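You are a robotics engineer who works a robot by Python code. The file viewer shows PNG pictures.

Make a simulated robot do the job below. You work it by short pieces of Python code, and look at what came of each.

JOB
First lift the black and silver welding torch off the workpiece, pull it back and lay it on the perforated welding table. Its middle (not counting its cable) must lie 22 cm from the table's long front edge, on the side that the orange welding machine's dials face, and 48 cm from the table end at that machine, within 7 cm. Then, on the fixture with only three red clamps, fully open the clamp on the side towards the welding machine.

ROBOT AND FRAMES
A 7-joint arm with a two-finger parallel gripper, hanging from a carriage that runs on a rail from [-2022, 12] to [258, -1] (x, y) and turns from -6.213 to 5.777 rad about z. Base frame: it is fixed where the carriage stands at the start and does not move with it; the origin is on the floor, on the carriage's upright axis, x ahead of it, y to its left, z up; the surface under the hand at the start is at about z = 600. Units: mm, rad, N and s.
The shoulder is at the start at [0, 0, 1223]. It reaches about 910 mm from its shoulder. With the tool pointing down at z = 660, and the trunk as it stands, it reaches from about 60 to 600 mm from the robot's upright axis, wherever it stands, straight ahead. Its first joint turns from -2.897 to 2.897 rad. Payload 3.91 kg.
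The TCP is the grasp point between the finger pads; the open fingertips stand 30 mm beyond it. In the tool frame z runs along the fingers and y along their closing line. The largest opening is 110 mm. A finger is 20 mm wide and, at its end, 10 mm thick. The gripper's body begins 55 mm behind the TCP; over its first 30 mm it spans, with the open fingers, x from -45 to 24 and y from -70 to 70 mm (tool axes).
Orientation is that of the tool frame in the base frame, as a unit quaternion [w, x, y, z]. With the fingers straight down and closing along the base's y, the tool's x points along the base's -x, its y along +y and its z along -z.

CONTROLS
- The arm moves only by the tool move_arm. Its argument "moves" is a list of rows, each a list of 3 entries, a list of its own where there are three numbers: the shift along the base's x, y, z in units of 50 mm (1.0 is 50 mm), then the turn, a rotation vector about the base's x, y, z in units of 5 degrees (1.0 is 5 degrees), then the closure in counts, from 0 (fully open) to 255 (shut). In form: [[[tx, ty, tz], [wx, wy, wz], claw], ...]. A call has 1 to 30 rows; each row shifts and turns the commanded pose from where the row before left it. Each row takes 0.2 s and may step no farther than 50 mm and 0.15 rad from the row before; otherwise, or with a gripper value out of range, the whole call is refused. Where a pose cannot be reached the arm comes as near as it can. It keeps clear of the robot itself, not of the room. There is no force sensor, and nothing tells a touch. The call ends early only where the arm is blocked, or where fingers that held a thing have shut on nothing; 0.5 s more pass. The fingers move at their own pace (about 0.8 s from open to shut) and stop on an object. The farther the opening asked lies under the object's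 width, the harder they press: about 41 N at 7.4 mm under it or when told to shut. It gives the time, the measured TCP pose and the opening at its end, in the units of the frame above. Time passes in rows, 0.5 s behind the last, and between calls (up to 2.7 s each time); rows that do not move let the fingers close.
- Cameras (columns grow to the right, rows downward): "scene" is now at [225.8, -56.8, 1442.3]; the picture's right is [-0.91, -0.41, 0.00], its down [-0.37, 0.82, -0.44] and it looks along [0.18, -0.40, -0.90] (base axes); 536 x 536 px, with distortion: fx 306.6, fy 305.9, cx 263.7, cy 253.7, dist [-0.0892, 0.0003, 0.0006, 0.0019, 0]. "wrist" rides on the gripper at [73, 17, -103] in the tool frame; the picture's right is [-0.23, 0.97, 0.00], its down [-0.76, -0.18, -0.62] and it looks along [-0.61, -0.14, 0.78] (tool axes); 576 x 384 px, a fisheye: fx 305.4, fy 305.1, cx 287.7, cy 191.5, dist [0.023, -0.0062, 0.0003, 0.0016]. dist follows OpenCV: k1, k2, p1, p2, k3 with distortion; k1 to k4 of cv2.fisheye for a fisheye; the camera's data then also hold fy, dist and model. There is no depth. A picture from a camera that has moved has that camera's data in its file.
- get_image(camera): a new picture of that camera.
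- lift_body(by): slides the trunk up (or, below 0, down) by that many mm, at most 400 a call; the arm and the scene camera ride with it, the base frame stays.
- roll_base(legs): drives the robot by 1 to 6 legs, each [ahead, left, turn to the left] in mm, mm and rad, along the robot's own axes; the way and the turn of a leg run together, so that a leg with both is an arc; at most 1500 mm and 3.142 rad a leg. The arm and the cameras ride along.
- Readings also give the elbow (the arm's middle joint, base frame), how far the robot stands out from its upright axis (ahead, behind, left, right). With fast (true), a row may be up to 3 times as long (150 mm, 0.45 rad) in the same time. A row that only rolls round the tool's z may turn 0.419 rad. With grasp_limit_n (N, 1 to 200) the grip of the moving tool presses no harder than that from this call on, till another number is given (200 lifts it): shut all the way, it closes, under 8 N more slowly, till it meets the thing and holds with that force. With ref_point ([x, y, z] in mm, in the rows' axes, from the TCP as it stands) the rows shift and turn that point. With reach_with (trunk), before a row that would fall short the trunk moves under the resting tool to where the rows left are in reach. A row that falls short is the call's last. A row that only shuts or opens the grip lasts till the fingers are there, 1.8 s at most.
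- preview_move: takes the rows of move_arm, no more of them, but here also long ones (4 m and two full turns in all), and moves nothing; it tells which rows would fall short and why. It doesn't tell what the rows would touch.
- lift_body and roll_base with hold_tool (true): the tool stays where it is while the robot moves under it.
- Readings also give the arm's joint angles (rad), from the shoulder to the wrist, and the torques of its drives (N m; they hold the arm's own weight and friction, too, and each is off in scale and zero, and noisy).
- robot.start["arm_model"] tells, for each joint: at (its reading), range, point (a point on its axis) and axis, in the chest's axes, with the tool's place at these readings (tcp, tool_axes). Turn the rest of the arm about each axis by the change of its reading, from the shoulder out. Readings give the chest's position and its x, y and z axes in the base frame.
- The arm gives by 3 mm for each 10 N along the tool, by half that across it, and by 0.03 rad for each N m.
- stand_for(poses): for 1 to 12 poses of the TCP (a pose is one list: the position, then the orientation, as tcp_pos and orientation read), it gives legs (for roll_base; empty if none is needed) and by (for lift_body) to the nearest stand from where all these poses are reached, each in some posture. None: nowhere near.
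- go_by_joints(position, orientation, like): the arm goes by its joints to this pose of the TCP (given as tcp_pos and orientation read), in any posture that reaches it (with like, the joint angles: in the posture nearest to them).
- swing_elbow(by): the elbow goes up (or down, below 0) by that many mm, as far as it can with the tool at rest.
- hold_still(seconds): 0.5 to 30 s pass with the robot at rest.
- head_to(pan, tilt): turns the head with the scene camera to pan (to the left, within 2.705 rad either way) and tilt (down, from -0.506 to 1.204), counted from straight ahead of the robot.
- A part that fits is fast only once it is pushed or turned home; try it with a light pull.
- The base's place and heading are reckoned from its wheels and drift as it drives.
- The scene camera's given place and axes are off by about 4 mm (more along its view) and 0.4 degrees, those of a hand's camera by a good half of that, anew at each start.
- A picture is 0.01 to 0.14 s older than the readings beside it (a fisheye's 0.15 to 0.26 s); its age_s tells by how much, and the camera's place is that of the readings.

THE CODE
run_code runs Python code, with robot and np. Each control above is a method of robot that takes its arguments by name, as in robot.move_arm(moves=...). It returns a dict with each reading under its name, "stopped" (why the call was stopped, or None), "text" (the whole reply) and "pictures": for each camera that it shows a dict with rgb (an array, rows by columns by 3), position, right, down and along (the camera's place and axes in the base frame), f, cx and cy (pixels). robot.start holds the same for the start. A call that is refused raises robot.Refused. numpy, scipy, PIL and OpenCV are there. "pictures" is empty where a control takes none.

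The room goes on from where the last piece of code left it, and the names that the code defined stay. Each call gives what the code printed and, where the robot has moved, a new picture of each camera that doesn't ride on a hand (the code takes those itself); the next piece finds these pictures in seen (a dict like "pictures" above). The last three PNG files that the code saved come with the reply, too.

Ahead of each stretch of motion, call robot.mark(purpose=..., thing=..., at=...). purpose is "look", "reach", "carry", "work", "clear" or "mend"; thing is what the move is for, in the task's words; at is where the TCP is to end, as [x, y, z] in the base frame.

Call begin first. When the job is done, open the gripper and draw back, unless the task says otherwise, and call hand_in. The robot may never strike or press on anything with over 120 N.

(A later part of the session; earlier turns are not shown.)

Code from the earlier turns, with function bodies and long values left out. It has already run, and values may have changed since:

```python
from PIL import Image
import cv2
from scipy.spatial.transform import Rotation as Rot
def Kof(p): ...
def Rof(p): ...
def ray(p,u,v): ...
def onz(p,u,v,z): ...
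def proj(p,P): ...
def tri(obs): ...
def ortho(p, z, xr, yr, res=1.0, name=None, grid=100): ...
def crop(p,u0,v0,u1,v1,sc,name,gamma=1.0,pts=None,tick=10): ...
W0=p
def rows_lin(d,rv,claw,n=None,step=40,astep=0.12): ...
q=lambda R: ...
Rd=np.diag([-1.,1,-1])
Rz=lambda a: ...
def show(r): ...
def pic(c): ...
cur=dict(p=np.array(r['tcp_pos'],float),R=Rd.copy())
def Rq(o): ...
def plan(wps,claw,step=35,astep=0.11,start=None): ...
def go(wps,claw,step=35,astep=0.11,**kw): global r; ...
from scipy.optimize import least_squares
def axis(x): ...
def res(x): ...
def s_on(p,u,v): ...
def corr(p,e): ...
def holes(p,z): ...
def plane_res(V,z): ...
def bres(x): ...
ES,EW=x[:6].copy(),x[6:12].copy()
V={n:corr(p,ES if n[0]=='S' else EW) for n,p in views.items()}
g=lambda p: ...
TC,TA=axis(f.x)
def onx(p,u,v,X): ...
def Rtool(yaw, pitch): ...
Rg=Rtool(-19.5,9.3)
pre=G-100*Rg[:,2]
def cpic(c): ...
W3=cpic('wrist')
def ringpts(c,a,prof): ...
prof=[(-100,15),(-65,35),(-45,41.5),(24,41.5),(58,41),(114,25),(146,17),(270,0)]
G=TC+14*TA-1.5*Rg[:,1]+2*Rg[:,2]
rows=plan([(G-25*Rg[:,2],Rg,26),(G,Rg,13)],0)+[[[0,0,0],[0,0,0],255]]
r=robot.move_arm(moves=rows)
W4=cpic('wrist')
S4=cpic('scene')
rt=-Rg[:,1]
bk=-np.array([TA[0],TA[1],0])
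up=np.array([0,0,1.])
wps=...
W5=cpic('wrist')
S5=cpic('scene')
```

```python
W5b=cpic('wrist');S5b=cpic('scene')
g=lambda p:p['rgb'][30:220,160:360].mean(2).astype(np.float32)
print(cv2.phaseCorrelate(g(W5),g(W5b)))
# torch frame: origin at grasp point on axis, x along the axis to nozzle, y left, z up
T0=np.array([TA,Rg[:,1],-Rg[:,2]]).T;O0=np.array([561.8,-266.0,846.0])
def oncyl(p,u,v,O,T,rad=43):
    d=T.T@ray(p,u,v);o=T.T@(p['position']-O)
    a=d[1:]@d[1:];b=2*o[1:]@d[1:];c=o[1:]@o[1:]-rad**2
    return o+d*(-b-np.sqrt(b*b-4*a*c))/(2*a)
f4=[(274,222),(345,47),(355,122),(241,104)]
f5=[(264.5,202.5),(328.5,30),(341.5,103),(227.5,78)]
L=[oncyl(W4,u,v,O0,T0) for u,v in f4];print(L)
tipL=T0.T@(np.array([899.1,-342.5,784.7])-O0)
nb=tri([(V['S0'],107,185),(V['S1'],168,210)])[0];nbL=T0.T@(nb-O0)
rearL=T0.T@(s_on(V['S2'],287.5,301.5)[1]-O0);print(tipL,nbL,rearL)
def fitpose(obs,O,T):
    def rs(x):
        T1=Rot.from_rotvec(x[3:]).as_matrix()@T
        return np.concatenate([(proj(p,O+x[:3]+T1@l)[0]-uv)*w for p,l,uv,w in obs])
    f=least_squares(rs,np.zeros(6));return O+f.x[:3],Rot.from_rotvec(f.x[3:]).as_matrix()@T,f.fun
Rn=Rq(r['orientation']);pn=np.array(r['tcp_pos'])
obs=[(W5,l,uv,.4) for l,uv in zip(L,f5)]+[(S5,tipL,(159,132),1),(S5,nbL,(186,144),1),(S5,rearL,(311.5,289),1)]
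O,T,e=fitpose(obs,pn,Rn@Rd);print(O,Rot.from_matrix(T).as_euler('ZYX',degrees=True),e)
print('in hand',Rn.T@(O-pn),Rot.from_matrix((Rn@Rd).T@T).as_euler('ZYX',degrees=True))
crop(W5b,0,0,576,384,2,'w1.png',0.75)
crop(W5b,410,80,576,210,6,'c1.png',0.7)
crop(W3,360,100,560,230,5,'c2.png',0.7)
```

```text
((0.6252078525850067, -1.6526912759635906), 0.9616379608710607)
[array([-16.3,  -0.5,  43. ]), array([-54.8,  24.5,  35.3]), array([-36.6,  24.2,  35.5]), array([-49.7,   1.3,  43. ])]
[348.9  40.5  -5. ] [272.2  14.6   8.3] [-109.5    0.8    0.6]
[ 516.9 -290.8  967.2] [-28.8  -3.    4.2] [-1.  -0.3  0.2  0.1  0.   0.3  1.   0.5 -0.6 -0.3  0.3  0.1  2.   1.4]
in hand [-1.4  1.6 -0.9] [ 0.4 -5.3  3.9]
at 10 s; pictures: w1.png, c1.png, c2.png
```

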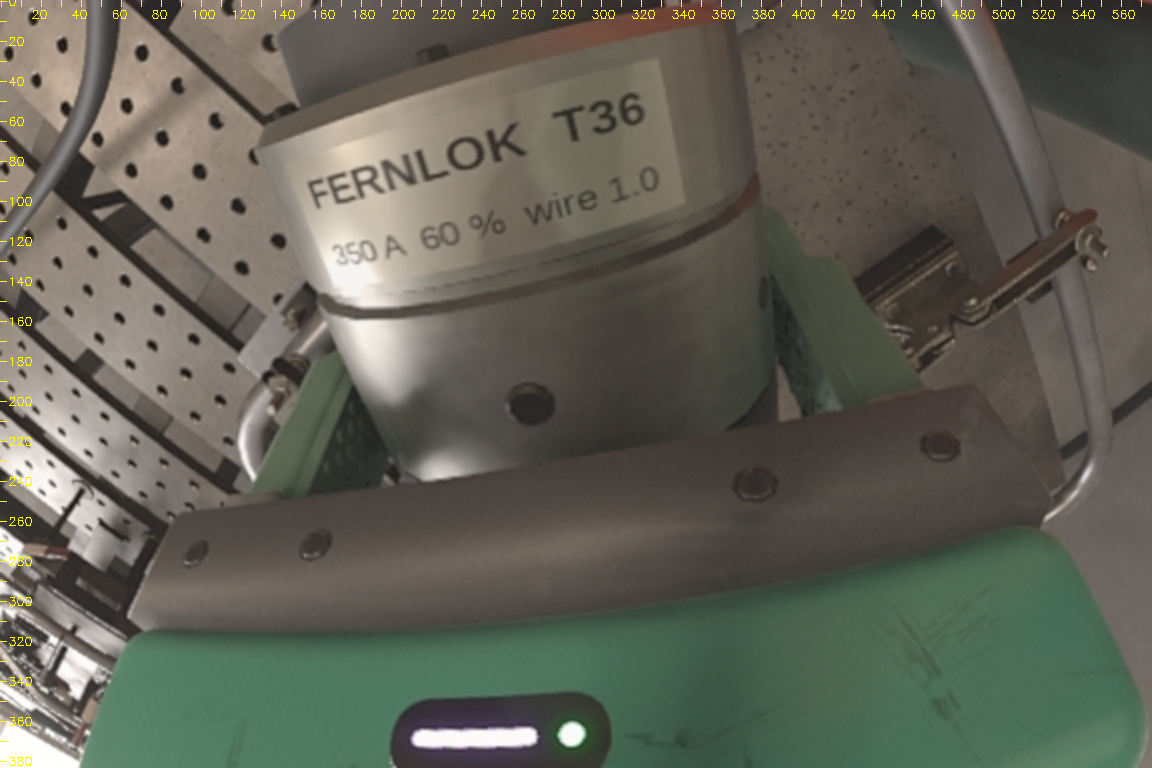

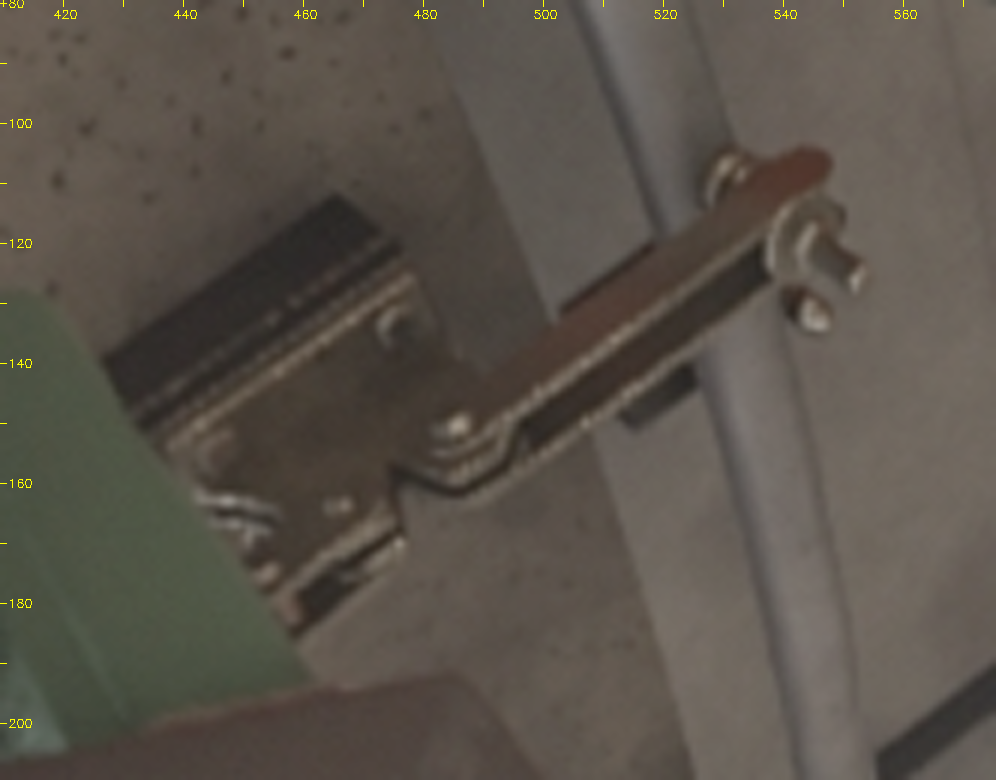

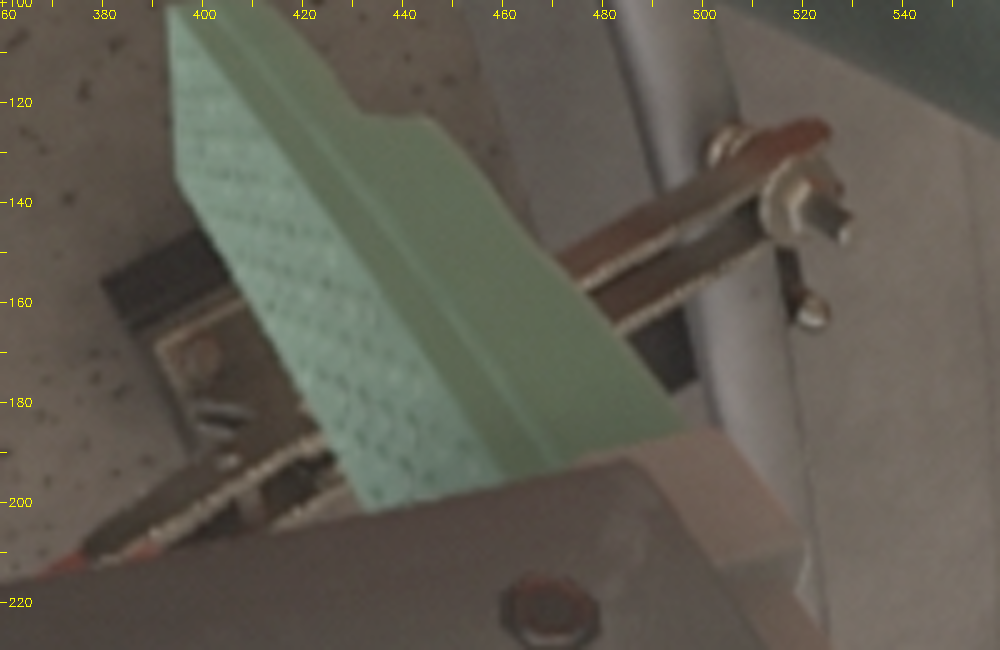

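```python
wps=[([420,-305,965],Rtool(-33,5),28),
     ([310,-345,950],Rtool(-39,5),32),
     ([240,-405,925],Rtool(-45,5),32),
     ([208,-470,870],Rtool(-50,5),32),
     ([205,-500,770],Rtool(-50,5),28)]
robot.mark(purpose='carry',thing='welding torch',at=[214,-511,641])
go(wps,255)
S6=cpic('scene');W6=cpic('wrist')
crop(W6,0,0,576,384,2,'w1.png',0.75);crop(S6,200,100,536,440,3,'c1.png',0.8)
```

```text
{'stopped': None, 'tcp_pos': [204.2, -496.1, 769.7], 'orientation': [-0.044, 0.428, 0.902, 0.022], 'width': 83.9, 'joint angles': [0.735, 1.138, 1.775, 1.463, -1.248, -1.361, -1.384], 'joint torques': [0.98, 25.71, -13.77, 4.83, 0.07, 0.39, -0.07], 'elbow': [411.8, -242.3, 1068.4], 'robot x, y, heading': [197.7, -0.4, 0.004], 'chest position': [198.7, 0.9, 1223.7]}
at 15 s; pictures: scene, w1.png, c1.png
```

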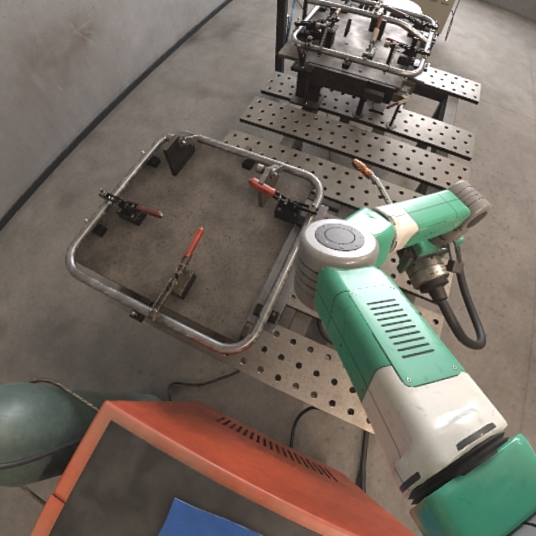

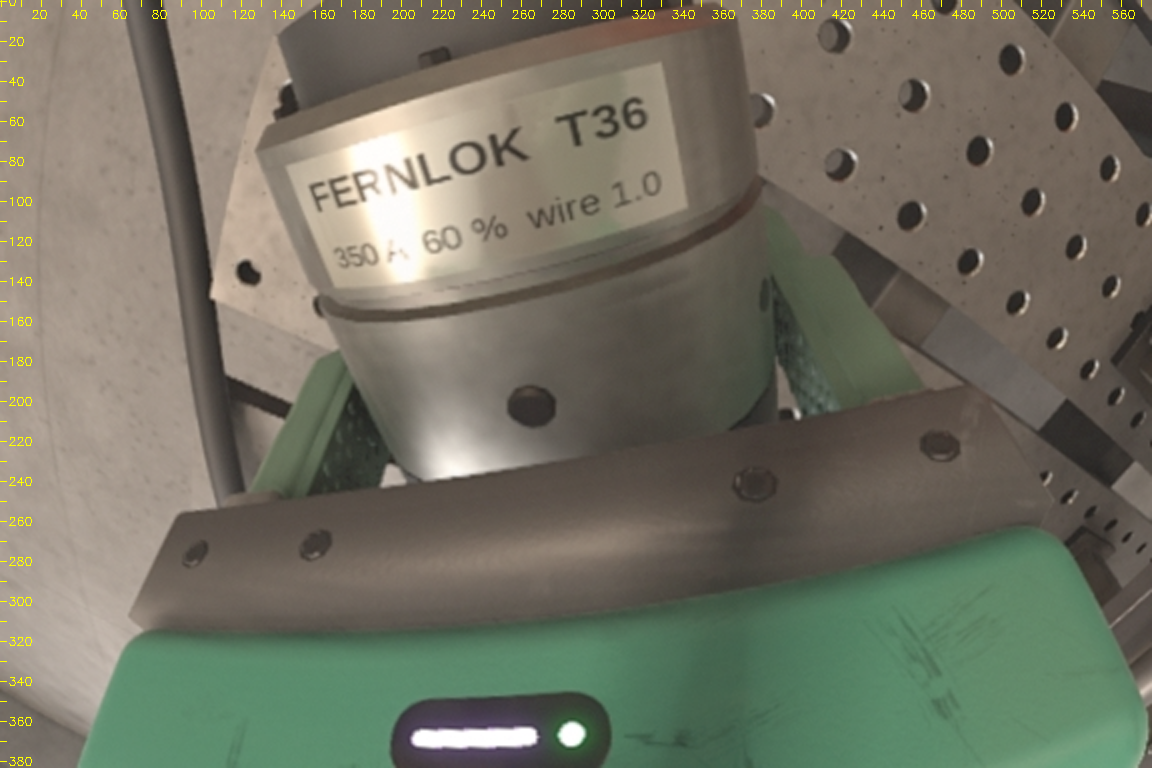

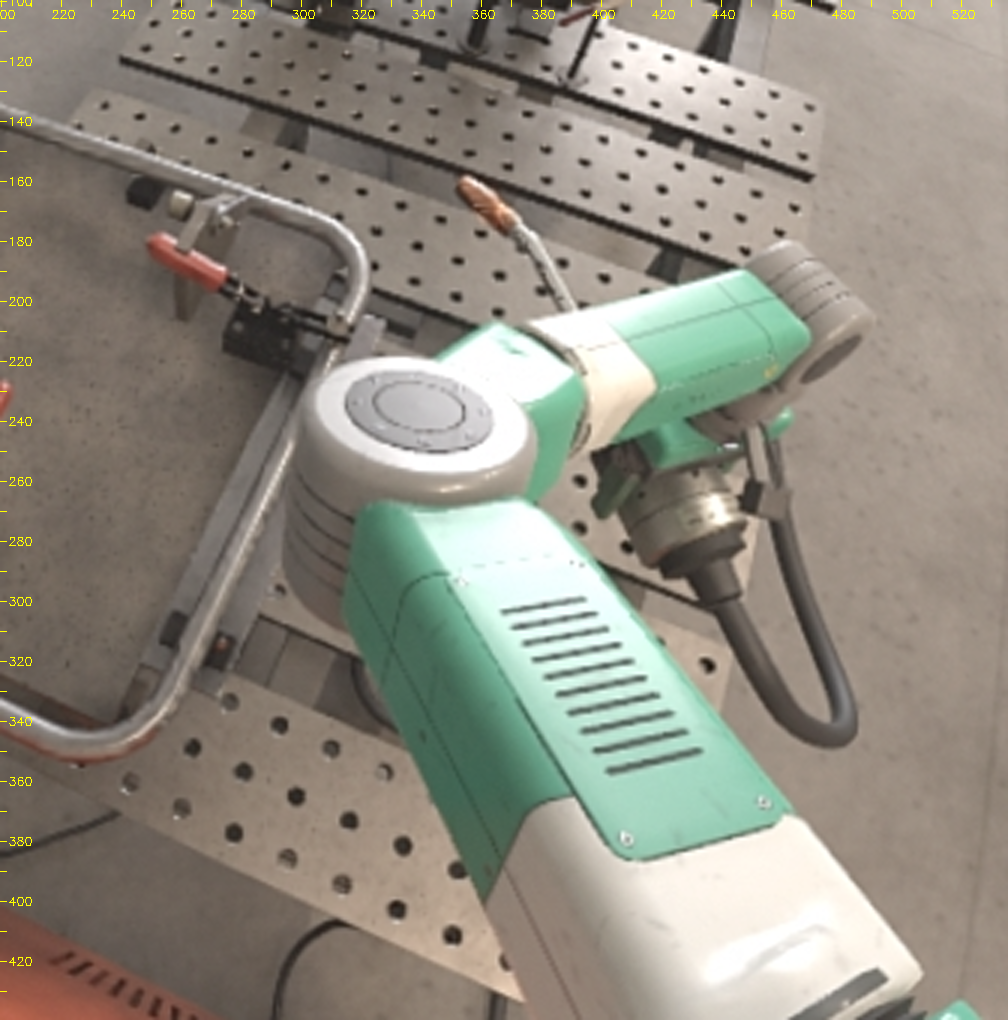

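```python
def curve_tri(pa,ca,pb,cb):
    cb=np.array(cb,float);t=np.linspace(0,len(cb)-1,200);ub=np.interp(t,range(len(cb)),cb[:,0]);vb=np.interp(t,range(len(cb)),cb[:,1])
    for u,v in ca:
        best=min((tri([(pa,u,v),(pb,a,b)]) for a,b in zip(ub,vb)),key=lambda z:z[1][0]);print((u,v),best)
curve_tri(S6,[(459,260),(461,272),(463,285),(468,300),(476,320),(481,336)],W6,[(72,0),(85,70),(97,140),(105,200),(115,245)])
for z in (640,680,720): print(z,[onz(S6,u,v,z)[:2] for u,v in [(452,320),(463,339),(475,345),(481,336),(470,305)]])
Rn=Rq(r['orientation']);pn=np.array(r['tcp_pos'])
f6=[(265.5,202.5),(330.5,31),(344,104),(229,78.5)]
obs=[(W6,l,uv,.4) for l,uv in zip(L,f6)]+[(S6,tipL,(353.5,159.5),1),(S6,nbL,(369,174),1),(S6,rearL,(440,299),1)]
O,T,e=fitpose(obs,pn,Rn@Rd);print(O,Rot.from_matrix(T).as_euler('ZYX',degrees=True),e)
crop(S6,125,215,225,335,9,'c1.png',0.75)
crop(S6,235,155,335,235,10,'c2.png',0.7)
crop(S6,85,175,185,240,10,'c3.png',0.7)
```

```text
(459, 260) (array([  17.8, -685.4,  558.4]), [0.1, 0.1])
(461, 272) (array([  11.6, -635.3,  572.7]), [0.1, 0.1])
(463, 285) (array([  39.1, -541.9,  654.9]), [0.0, 0.0])
(468, 300) (array([  26.7, -493.9,  670.7]), [0.0, 0.0])
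(476, 320) (array([ -71.3, -509.2,  550. ]), [0.3, 0.3])
(481, 336) (array([-188.9, -540.8,  392.7]), [2.6, 2.6])
640 [array([  44.2, -435.2]), array([   5.7, -395.7]), array([ -28.9, -392.9]), array([ -41.1, -423.9]), array([   2.8, -499.2])]
680 [array([  63.4, -416. ]), array([  26.8, -378.6]), array([  -6.1, -375.9]), array([ -17.6, -405.3]), array([  24. , -476.8])]
720 [array([  82.6, -396.9]), array([  47.9, -361.4]), array([  16.8, -358.9]), array([   5.8, -386.7]), array([  45.3, -454.4])]
[ 208.  -494.7  767.5] [-50.4   0.6   7.2] [-0.9 -0.7  0.3 -0.  -0.1  0.4  0.8  0.5 -2.5 -0.7  2.5  0.3  1.5  1.3]
at 15 s; pictures: c1.png, c2.png, c3.png
```

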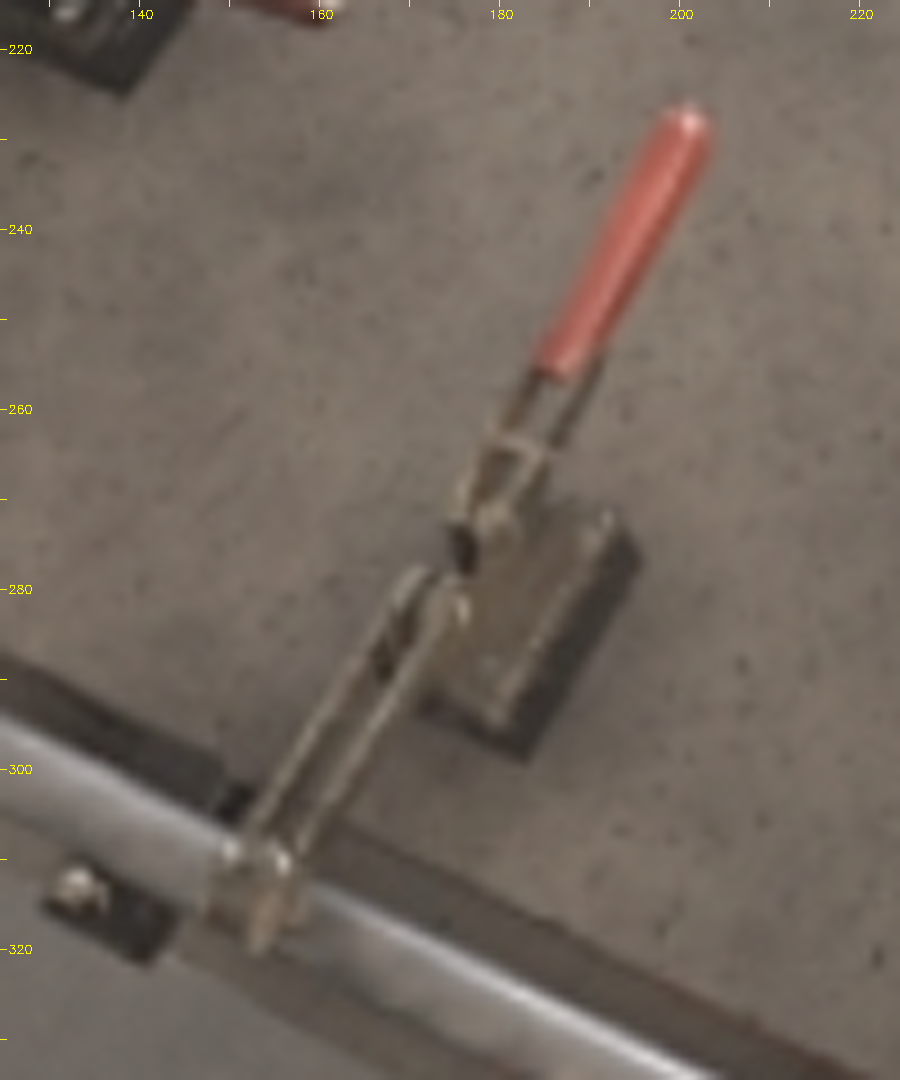

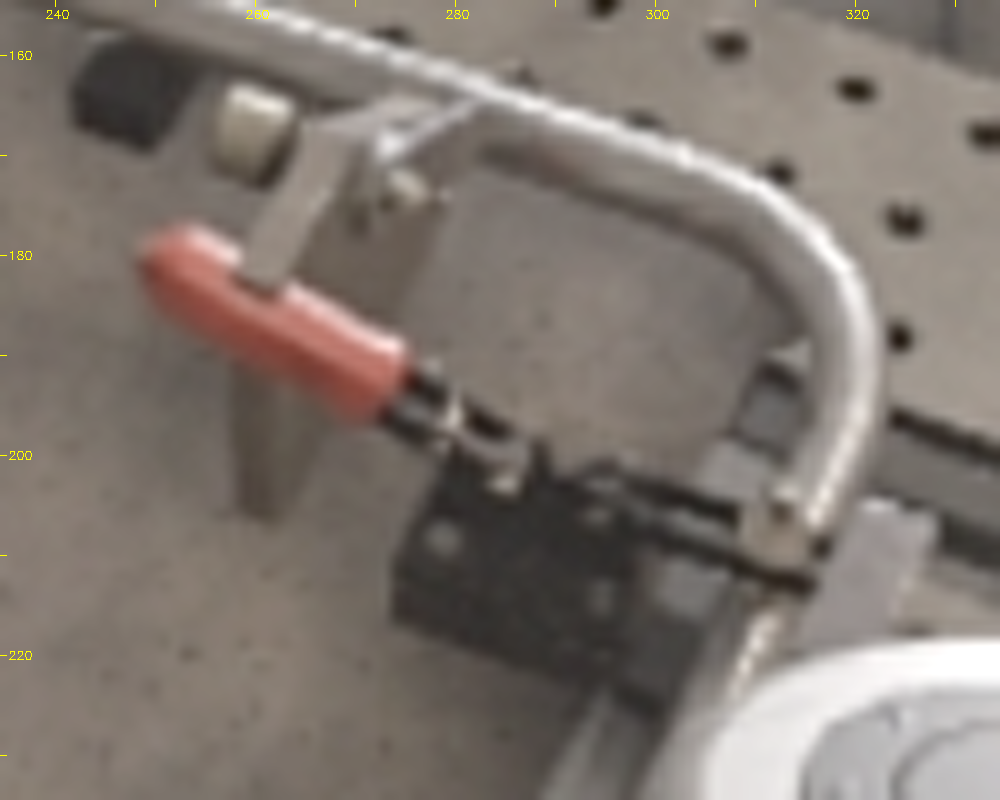

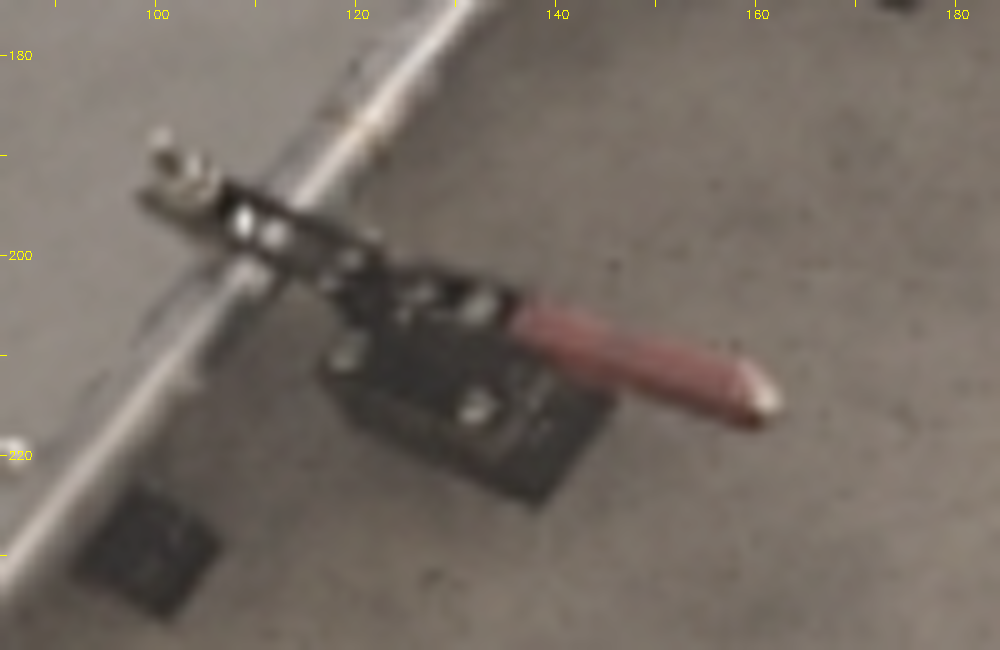

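```python
crop(W6,30,0,170,260,4,'c1.png',0.9)
for v in (10,60,120,170,220,240):
    print(v,[(u,int(W6['rgb'][v-1:v+2,u].mean())) for u in range(int(56+v*0.19),int(56+v*0.19)+34)])
crop(W0,120,15,300,60,6,'c2.png',0.7)
```

```text
10 [(57, 119), (58, 120), (59, 122), (60, 122), (61, 123), (62, 107), (63, 75), (64, 71), (65, 76), (66, 82), (67, 83), (68, 80), (69, 75), (70, 70), (71, 63), (72, 59), (73, 53), (74, 48), (75, 44), (76, 40), (77, 37), (78, 34), (79, 32), (80, 30), (81, 28), (82, 38), (83, 81), (84, 119), (85, 122), (86, 119), (87, 118), (88, 120), (89, 123), (90, 123)]
60 [(67, 118), (68, 120), (69, 123), (70, 123), (71, 122), (72, 121), (73, 107), (74, 76), (75, 67), (76, 72), (77, 77), (78, 79), (79, 77), (80, 73), (81, 67), (82, 61), (83, 54), (84, 50), (85, 45), (86, 40), (87, 37), (88, 35), (89, 32), (90, 28), (91, 26), (92, 32), (93, 70), (94, 115), (95, 122), (96, 119), (97, 121), (98, 122), (99, 122), (100, 122)]
120 [(78, 115), (79, 117), (80, 118), (81, 119), (82, 120), (83, 120), (84, 114), (85, 79), (86, 64), (87, 68), (88, 73), (89, 76), (90, 76), (91, 72), (92, 65), (93, 58), (94, 51), (95, 46), (96, 42), (97, 37), (98, 34), (99, 31), (100, 28), (101, 25), (102, 28), (103, 64), (104, 108), (105, 121), (106, 120), (107, 120), (108, 120), (109, 122), (110, 143), (111, 150)]
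170 [(88, 120), (89, 118), (90, 117), (91, 109), (92, 82), (93, 65), (94, 67), (95, 73), (96, 76), (97, 75), (98, 69), (99, 63), (100, 56), (101, 51), (102, 46), (103, 41), (104, 38), (105, 36), (106, 33), (107, 30), (108, 26), (109, 41), (110, 91), (111, 124), (112, 129), (113, 129), (114, 127), (115, 124), (116, 126), (117, 130), (118, 130), (119, 130), (120, 129), (121, 127)]
220 [(97, 129), (98, 131), (99, 131), (100, 113), (101, 77), (102, 72), (103, 79), (104, 81), (105, 77), (106, 70), (107, 63), (108, 57), (109, 51), (110, 48), (111, 43), (112, 40), (113, 38), (114, 34), (115, 33), (116, 32), (117, 38), (118, 53), (119, 58), (120, 58), (121, 59), (122, 59), (123, 60), (124, 62), (125, 65), (126, 73), (127, 79), (128, 83), (129, 85), (130, 89)]
240 [(101, 133), (102, 134), (103, 133), (104, 124), (105, 96), (106, 78), (107, 82), (108, 86), (109, 82), (110, 76), (111, 69), (112, 62), (113, 57), (114, 51), (115, 46), (116, 41), (117, 38), (118, 35), (119, 32), (120, 31), (121, 42), (122, 67), (123, 77), (124, 76), (125, 76), (126, 81), (127, 86), (128, 82), (129, 75), (130, 72), (131, 71), (132, 71), (133, 72), (134, 72)]
at 15 s; pictures: c1.png, c2.png
```

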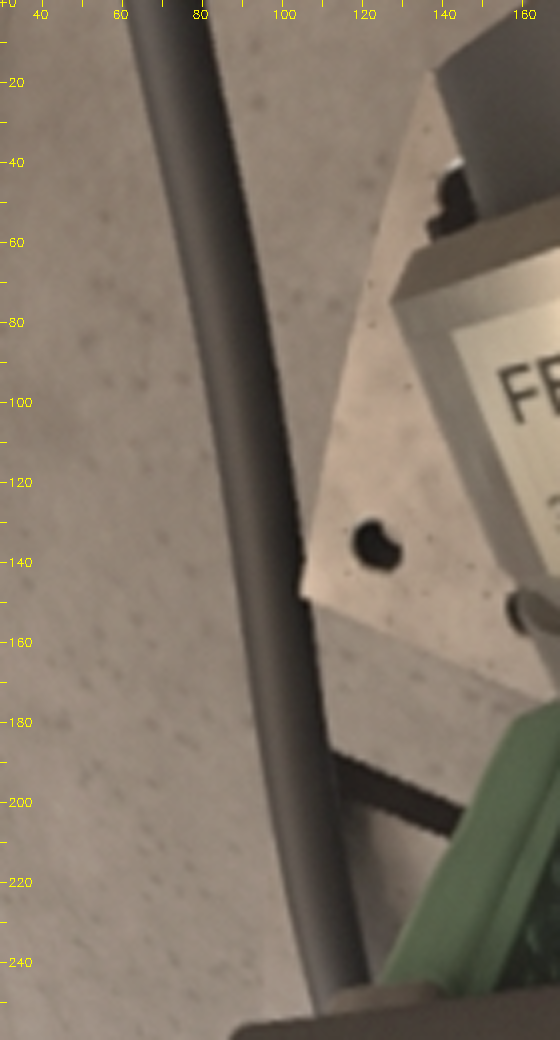

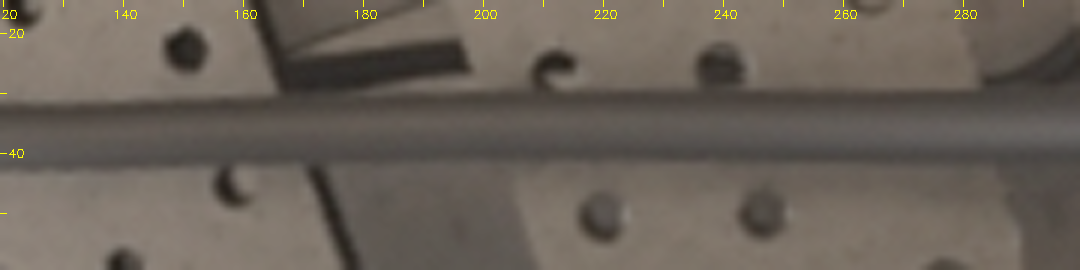

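```python
wps=[([210,-500,835],Rtool(-54,5),25),
     ([235,-498,860],Rtool(-68,5),20),
     ([262,-494,835],Rtool(-82,5),20),
     ([262,-492,710],Rtool(-85,5),28)]
robot.mark(purpose='carry',thing='welding torch',at=[260,-492,640])
go(wps,255,astep=0.09)
S7=cpic('scene');W7=cpic('wrist')
crop(W7,0,0,576,384,2,'w1.png',0.75);crop(S7,200,100,536,440,3,'c1.png',0.8)
```

```text
{'stopped': None, 'tcp_pos': [262.9, -488.7, 708.8], 'orientation': [-0.034, 0.674, 0.737, 0.034], 'width': 83.9, 'joint angles': [0.707, 1.11, 1.876, 1.314, -1.232, -1.262, -0.668], 'joint torques': [1.3, 24.07, -11.46, 5.79, 0.05, 0.14, 0.26], 'elbow': [417.1, -231.7, 1057.4], 'robot x, y, heading': [197.7, -0.3, 0.004], 'chest position': [198.2, 0.8, 1225.5]}
at 18 s; pictures: scene, w1.png, c1.png
```

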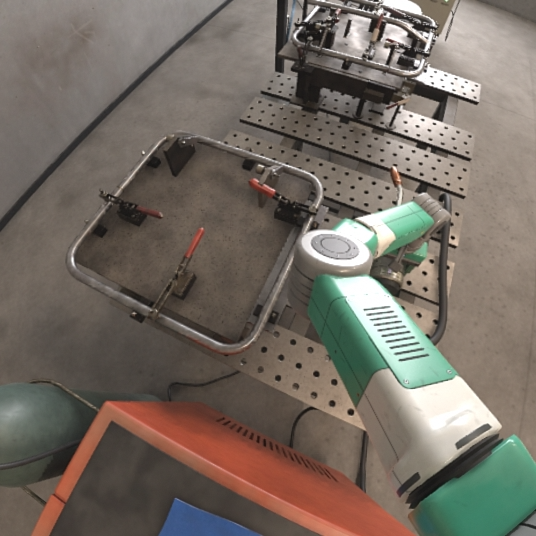

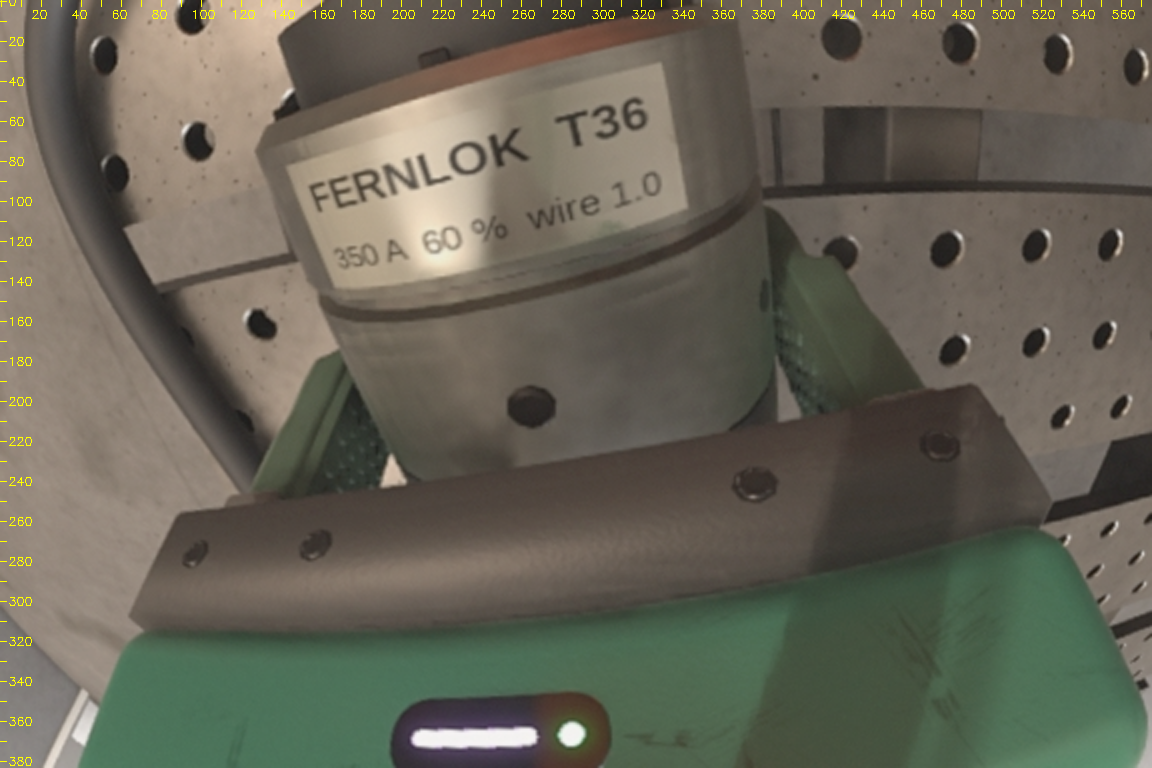

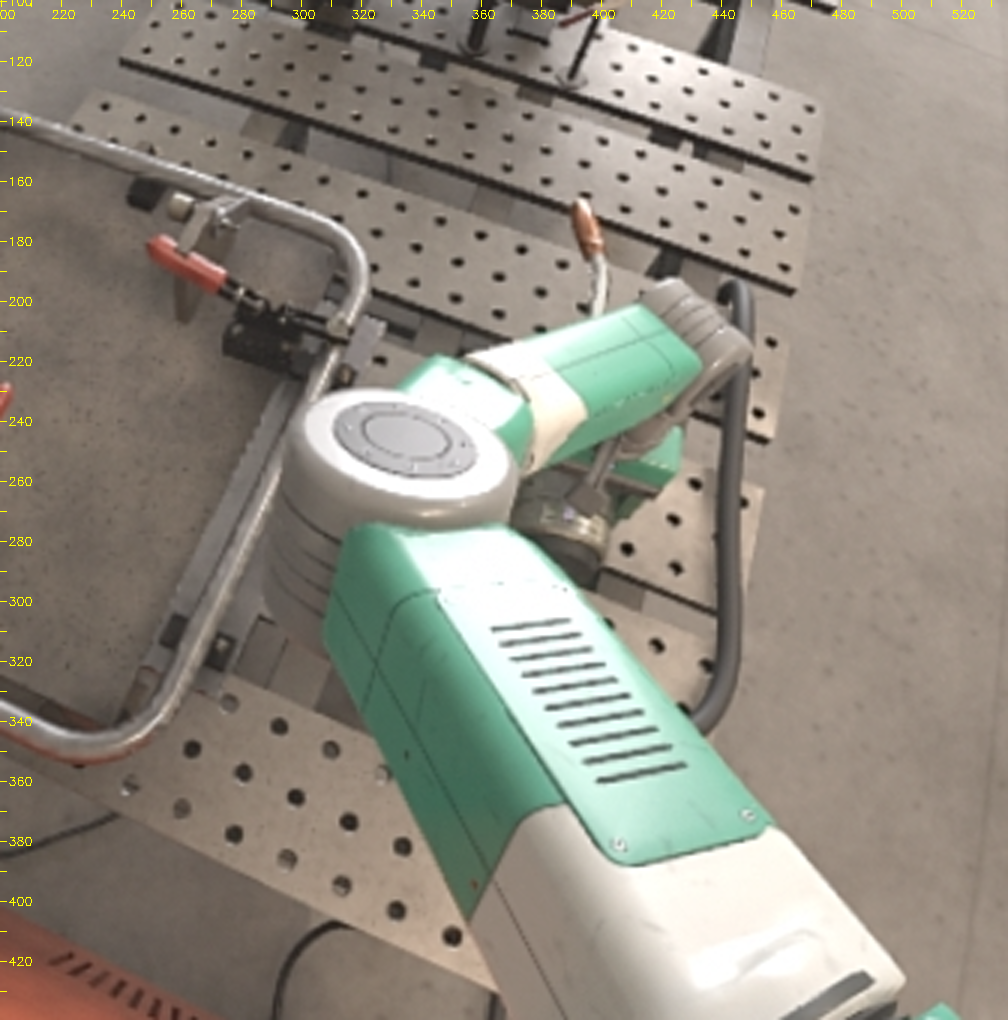

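```python
for z in (592,597,602):
    P=[onz(W7,u,v,z) for u,v in [(420.5,19),(479.5,21.5),(528.5,26.5),(567.5,32.5),(473.5,123.5),(477.5,174)]]
    print(z,[p[:2] for p in P])
go([([268,-494,655],Rtool(-86,5.3),20),([268,-494,639],Rtool(-86,5.3),5)],255)
S8=cpic('scene');W8=cpic('wrist')
crop(W8,0,0,576,384,2,'w1.png',0.75);crop(S8,300,150,500,380,4,'c1.png',0.8)
```

```text
592 [array([ 365.6, -437. ]), array([ 417.6, -436.7]), array([ 470.1, -436.3]), array([ 522.1, -435.8]), array([ 418.8, -524.6]), array([ 433. , -577.4])]
597 [array([ 363.5, -436.8]), array([ 414.4, -436.5]), array([ 465.8, -436.1]), array([ 516.6, -435.6]), array([ 415.6, -522.5]), array([ 429.5, -574.1])]
602 [array([ 361.5, -436.6]), array([ 411.2, -436.3]), array([ 461.4, -435.9]), array([ 511.1, -435.4]), array([ 412.4, -520.3]), array([ 425.9, -570.8])]
{'stopped': None, 'tcp_pos': [268.6, -492.8, 644.4], 'orientation': [-0.034, 0.68, 0.732, 0.031], 'width': 84.0, 'joint angles': [0.792, 1.016, 1.881, 1.086, -1.223, -1.152, -0.548], 'joint torques': [2.26, 17.07, -6.58, 2.45, 0.43, 1.09, 0.21], 'elbow': [382.3, -238.5, 1024.1], 'robot x, y, heading': [197.7, -0.3, 0.004], 'chest position': [198.1, -0.5, 1224.0]}
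at 20 s; pictures: scene, w1.png, c1.png
```

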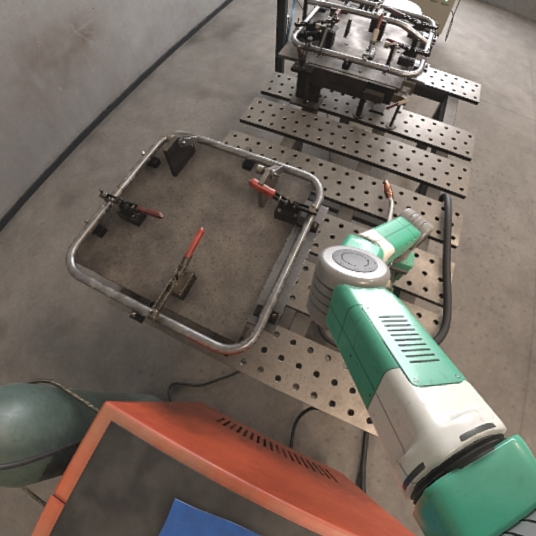

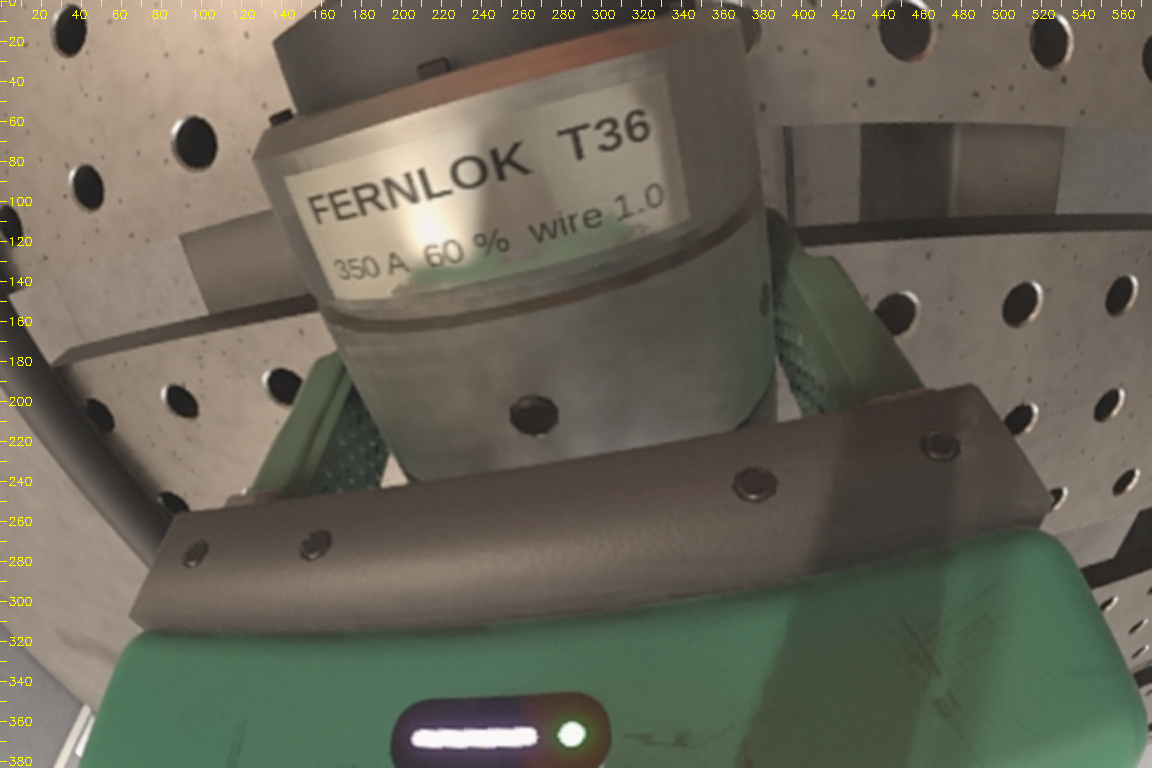

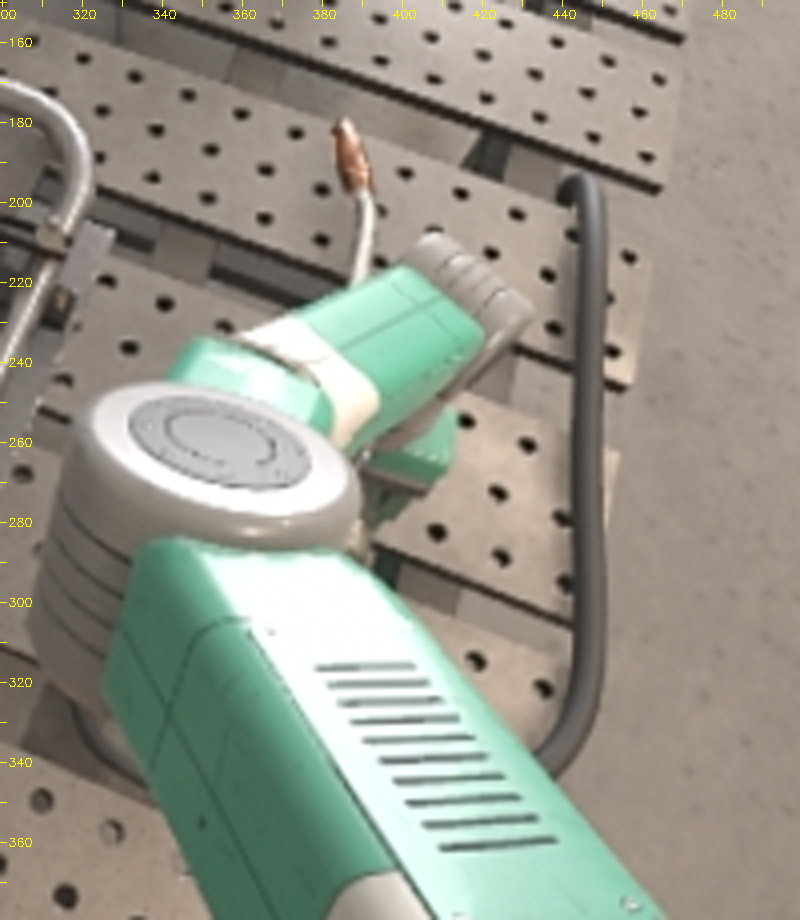

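```python
robot.mark(purpose='clear',thing='welding torch',at=[268,-494,642])
rows=[[[0,0,0.03],[0,0,0],64],[[0,0,0.03],[0,0,0],48],[[0,0,0],[0,0,0],28],[[0,0,0],[0,0,0],0]]
r=robot.move_arm(moves=rows);show(r);cur['p']=cur['p']+[0,0,3]
S9=cpic('scene');W9=cpic('wrist')
crop(W9,0,0,576,384,2,'w1.png',0.75);crop(S9,300,150,500,380,4,'c1.png',0.8)
```

```text
{'stopped': None, 'tcp_pos': [268.1, -495.3, 642.0], 'orientation': [-0.033, 0.681, 0.731, 0.03], 'width': 110.1, 'joint angles': [0.794, 1.009, 1.88, 1.079, -1.218, -1.147, -0.541], 'joint torques': [2.37, 17.3, -6.44, 3.38, -0.32, -0.17, 0.29], 'elbow': [379.0, -233.9, 1023.4], 'robot x, y, heading': [197.7, -0.4, 0.004], 'chest position': [197.4, -0.5, 1223.9]}
at 21 s; pictures: scene, w1.png, c1.png
```

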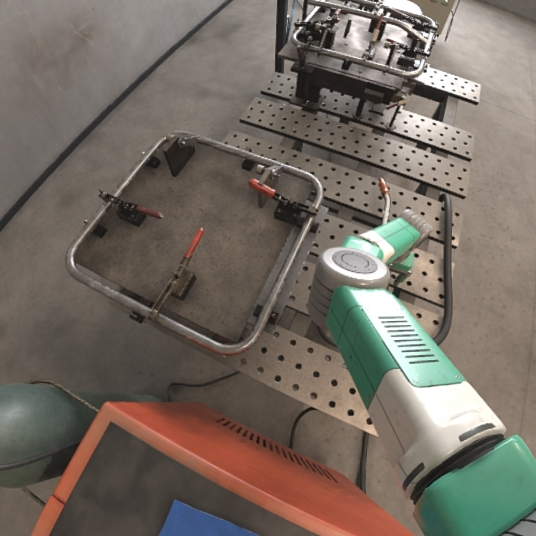

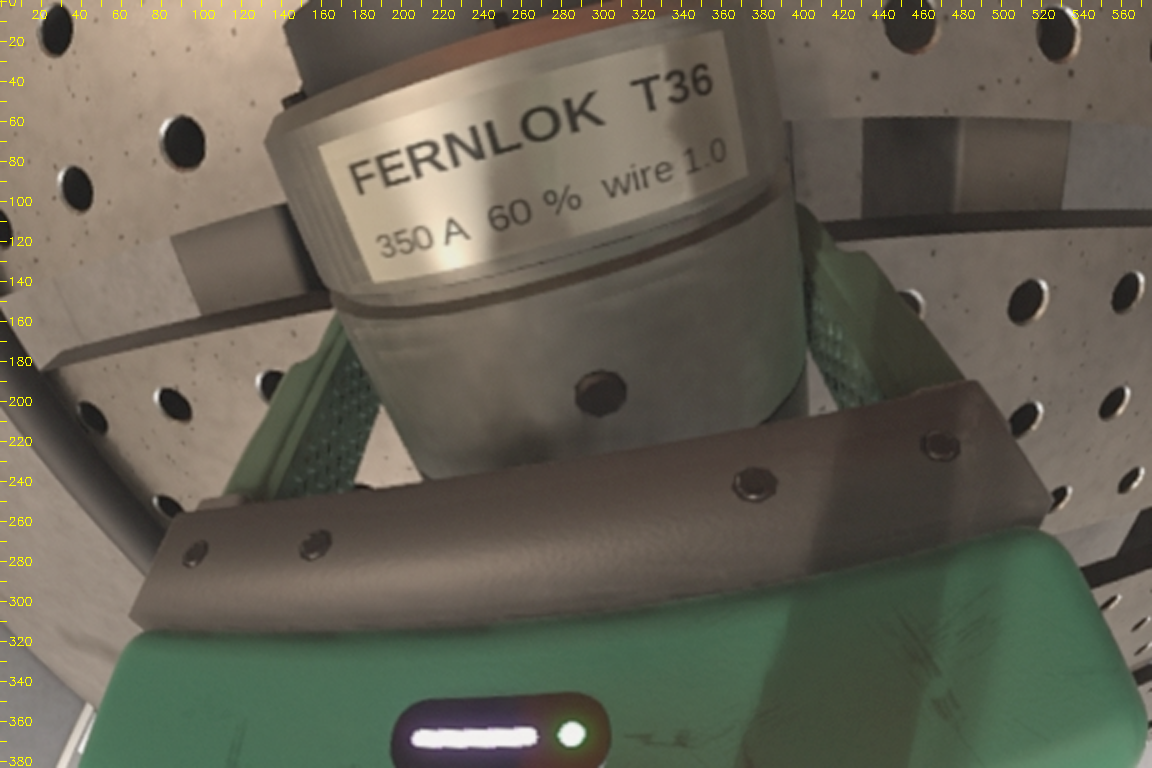

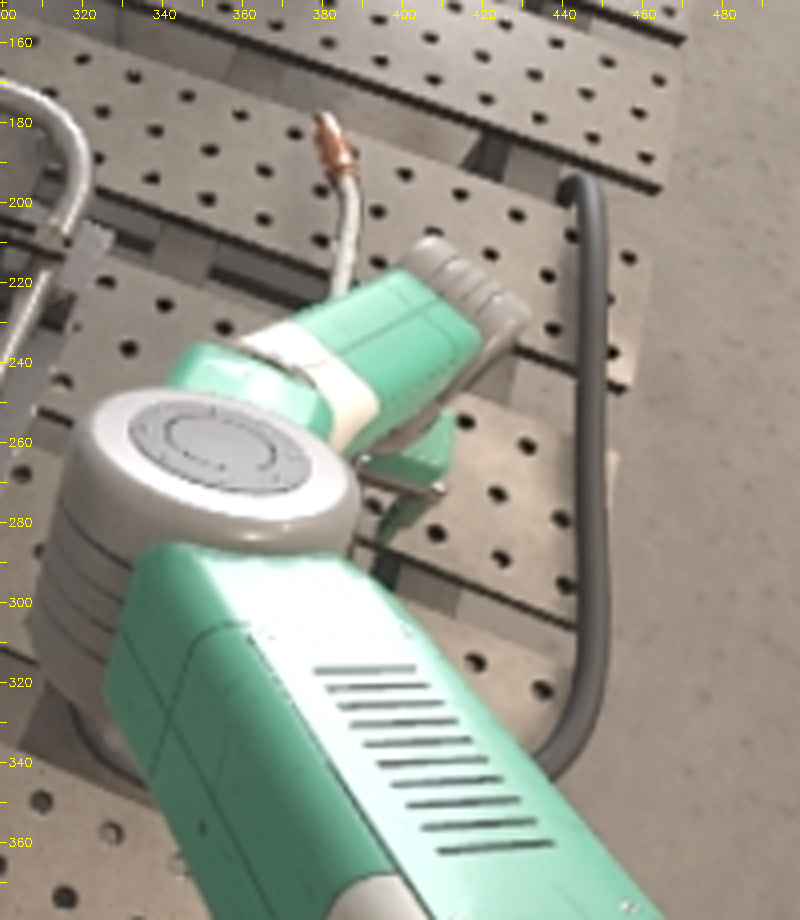

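```python
W9b=cpic('wrist');S9b=cpic('scene')
print(cv2.phaseCorrelate(g(W9),g(W9b)))
crop(W9b,0,0,576,384,2,'w1.png',0.75);crop(S9b,300,150,500,380,4,'c1.png',0.8)
```

```text
((0.0038458066329809526, -0.01246966574792907), 0.9760700182120006)
at 21 s; pictures: w1.png, c1.png
```

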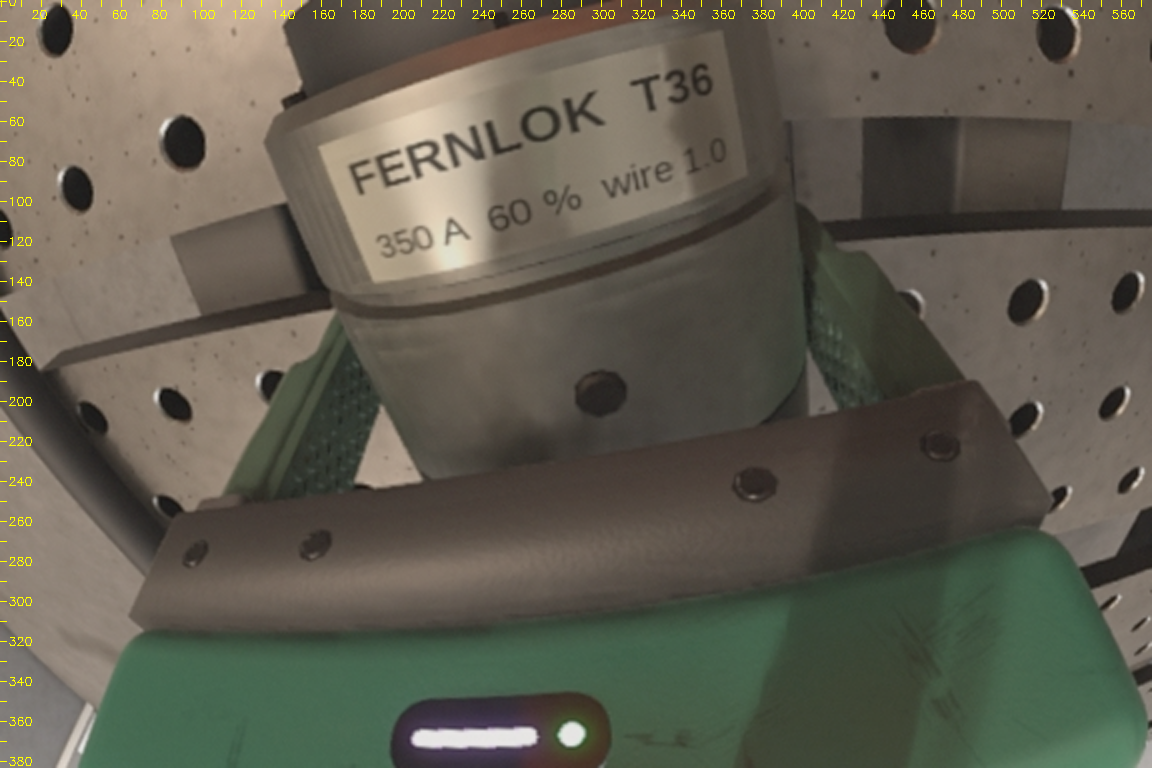

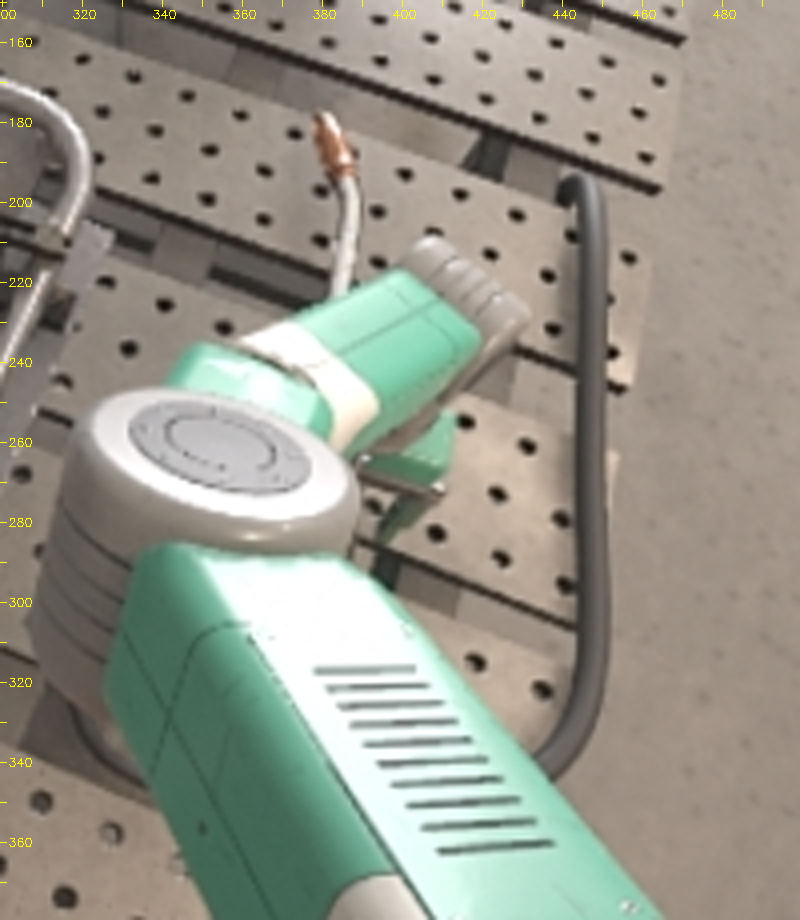

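```python
print('bolt top',tri([(W5b,551.5,125),(W3,528,145.5),(V['W2'],472,130.5),(S6,150.5,309)]))
print('bolt washer',tri([(W5b,544,120),(W3,519.5,140),(V['W2'],465,117),(V['W1'],533,172.5)]))
print('arm rivet',tri([(W5b,485.3,150),(V['S0'],102,247.5),(S6,175,282),(V['W1'],498.5,174)]))
print('handle tip',tri([(V['S0'],129.5,199),(V['W2'],329.5,192),(S6,201,228.5)]))
print('handle base',tri([(V['S0'],115.5,223.5),(V['W2'],371.5,165.5),(S6,187.5,254.5)]))
def side(p,X,name=None,sc=4,yr=(-330,-80),zr=(780,900),gamma=0.65):
    ys=np.arange(yr[1],yr[0],-1/sc);zs=np.arange(zr[1],zr[0],-1/sc);Z,Y=np.meshgrid(zs,ys,indexing='ij')
    uv=np.nan_to_num(proj(p,np.stack([np.full(Z.size,X),Y.ravel(),Z.ravel()],1)),nan=-10).astype(np.float32)
    im=cv2.remap(p['rgb'],uv[:,0].reshape(Z.shape),uv[:,1].reshape(Z.shape),cv2.INTER_CUBIC)
    im=(255*(im/255.)**gamma).astype(np.uint8)
    for y in range(int(np.ceil(yr[0]/20))*20,yr[1],20):
        cv2.putText(im,str(y),(int((yr[1]-y)*sc)-16,12),0,0.4,(255,255,0),1)
        for z in range(int(np.ceil(zr[0]/20))*20,zr[1],20): cv2.circle(im,(int((yr[1]-y)*sc),int((zr[1]-z)*sc)),1,(0,255,255),-1)
    for z in range(int(np.ceil(zr[0]/20))*20,zr[1],20): cv2.putText(im,str(z),(2,int((zr[1]-z)*sc)+4),0,0.4,(255,255,0),1)
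    if name: Image.fromarray(im).save(name)
    return im
Image.fromarray(np.vstack([side(p,688) for p in (W5b,W3)])).save('c1.png')
Image.fromarray(np.vstack([side(p,688) for p in (V['W2'],V['S0'])])).save('c2.png')
```

```text
bolt top (array([ 699.4, -107.1,  857.5]), [3.3, 5.2, 10.5, 2.3])
bolt washer (array([ 692.3, -109. ,  847.8]), [0.3, 1.9, 3.0, 2.1])
arm rivet (array([ 690.3, -179.7,  836.4]), [1.3, 2.1, 1.3, 2.5])
handle tip (array([ 697. , -308.1,  858.3]), [0.5, 1.3, 1.2])
handle base (array([ 698.8, -244.7,  843.3]), [1.3, 2.3, 1.1])
at 21 s; pictures: c1.png, c2.png
```

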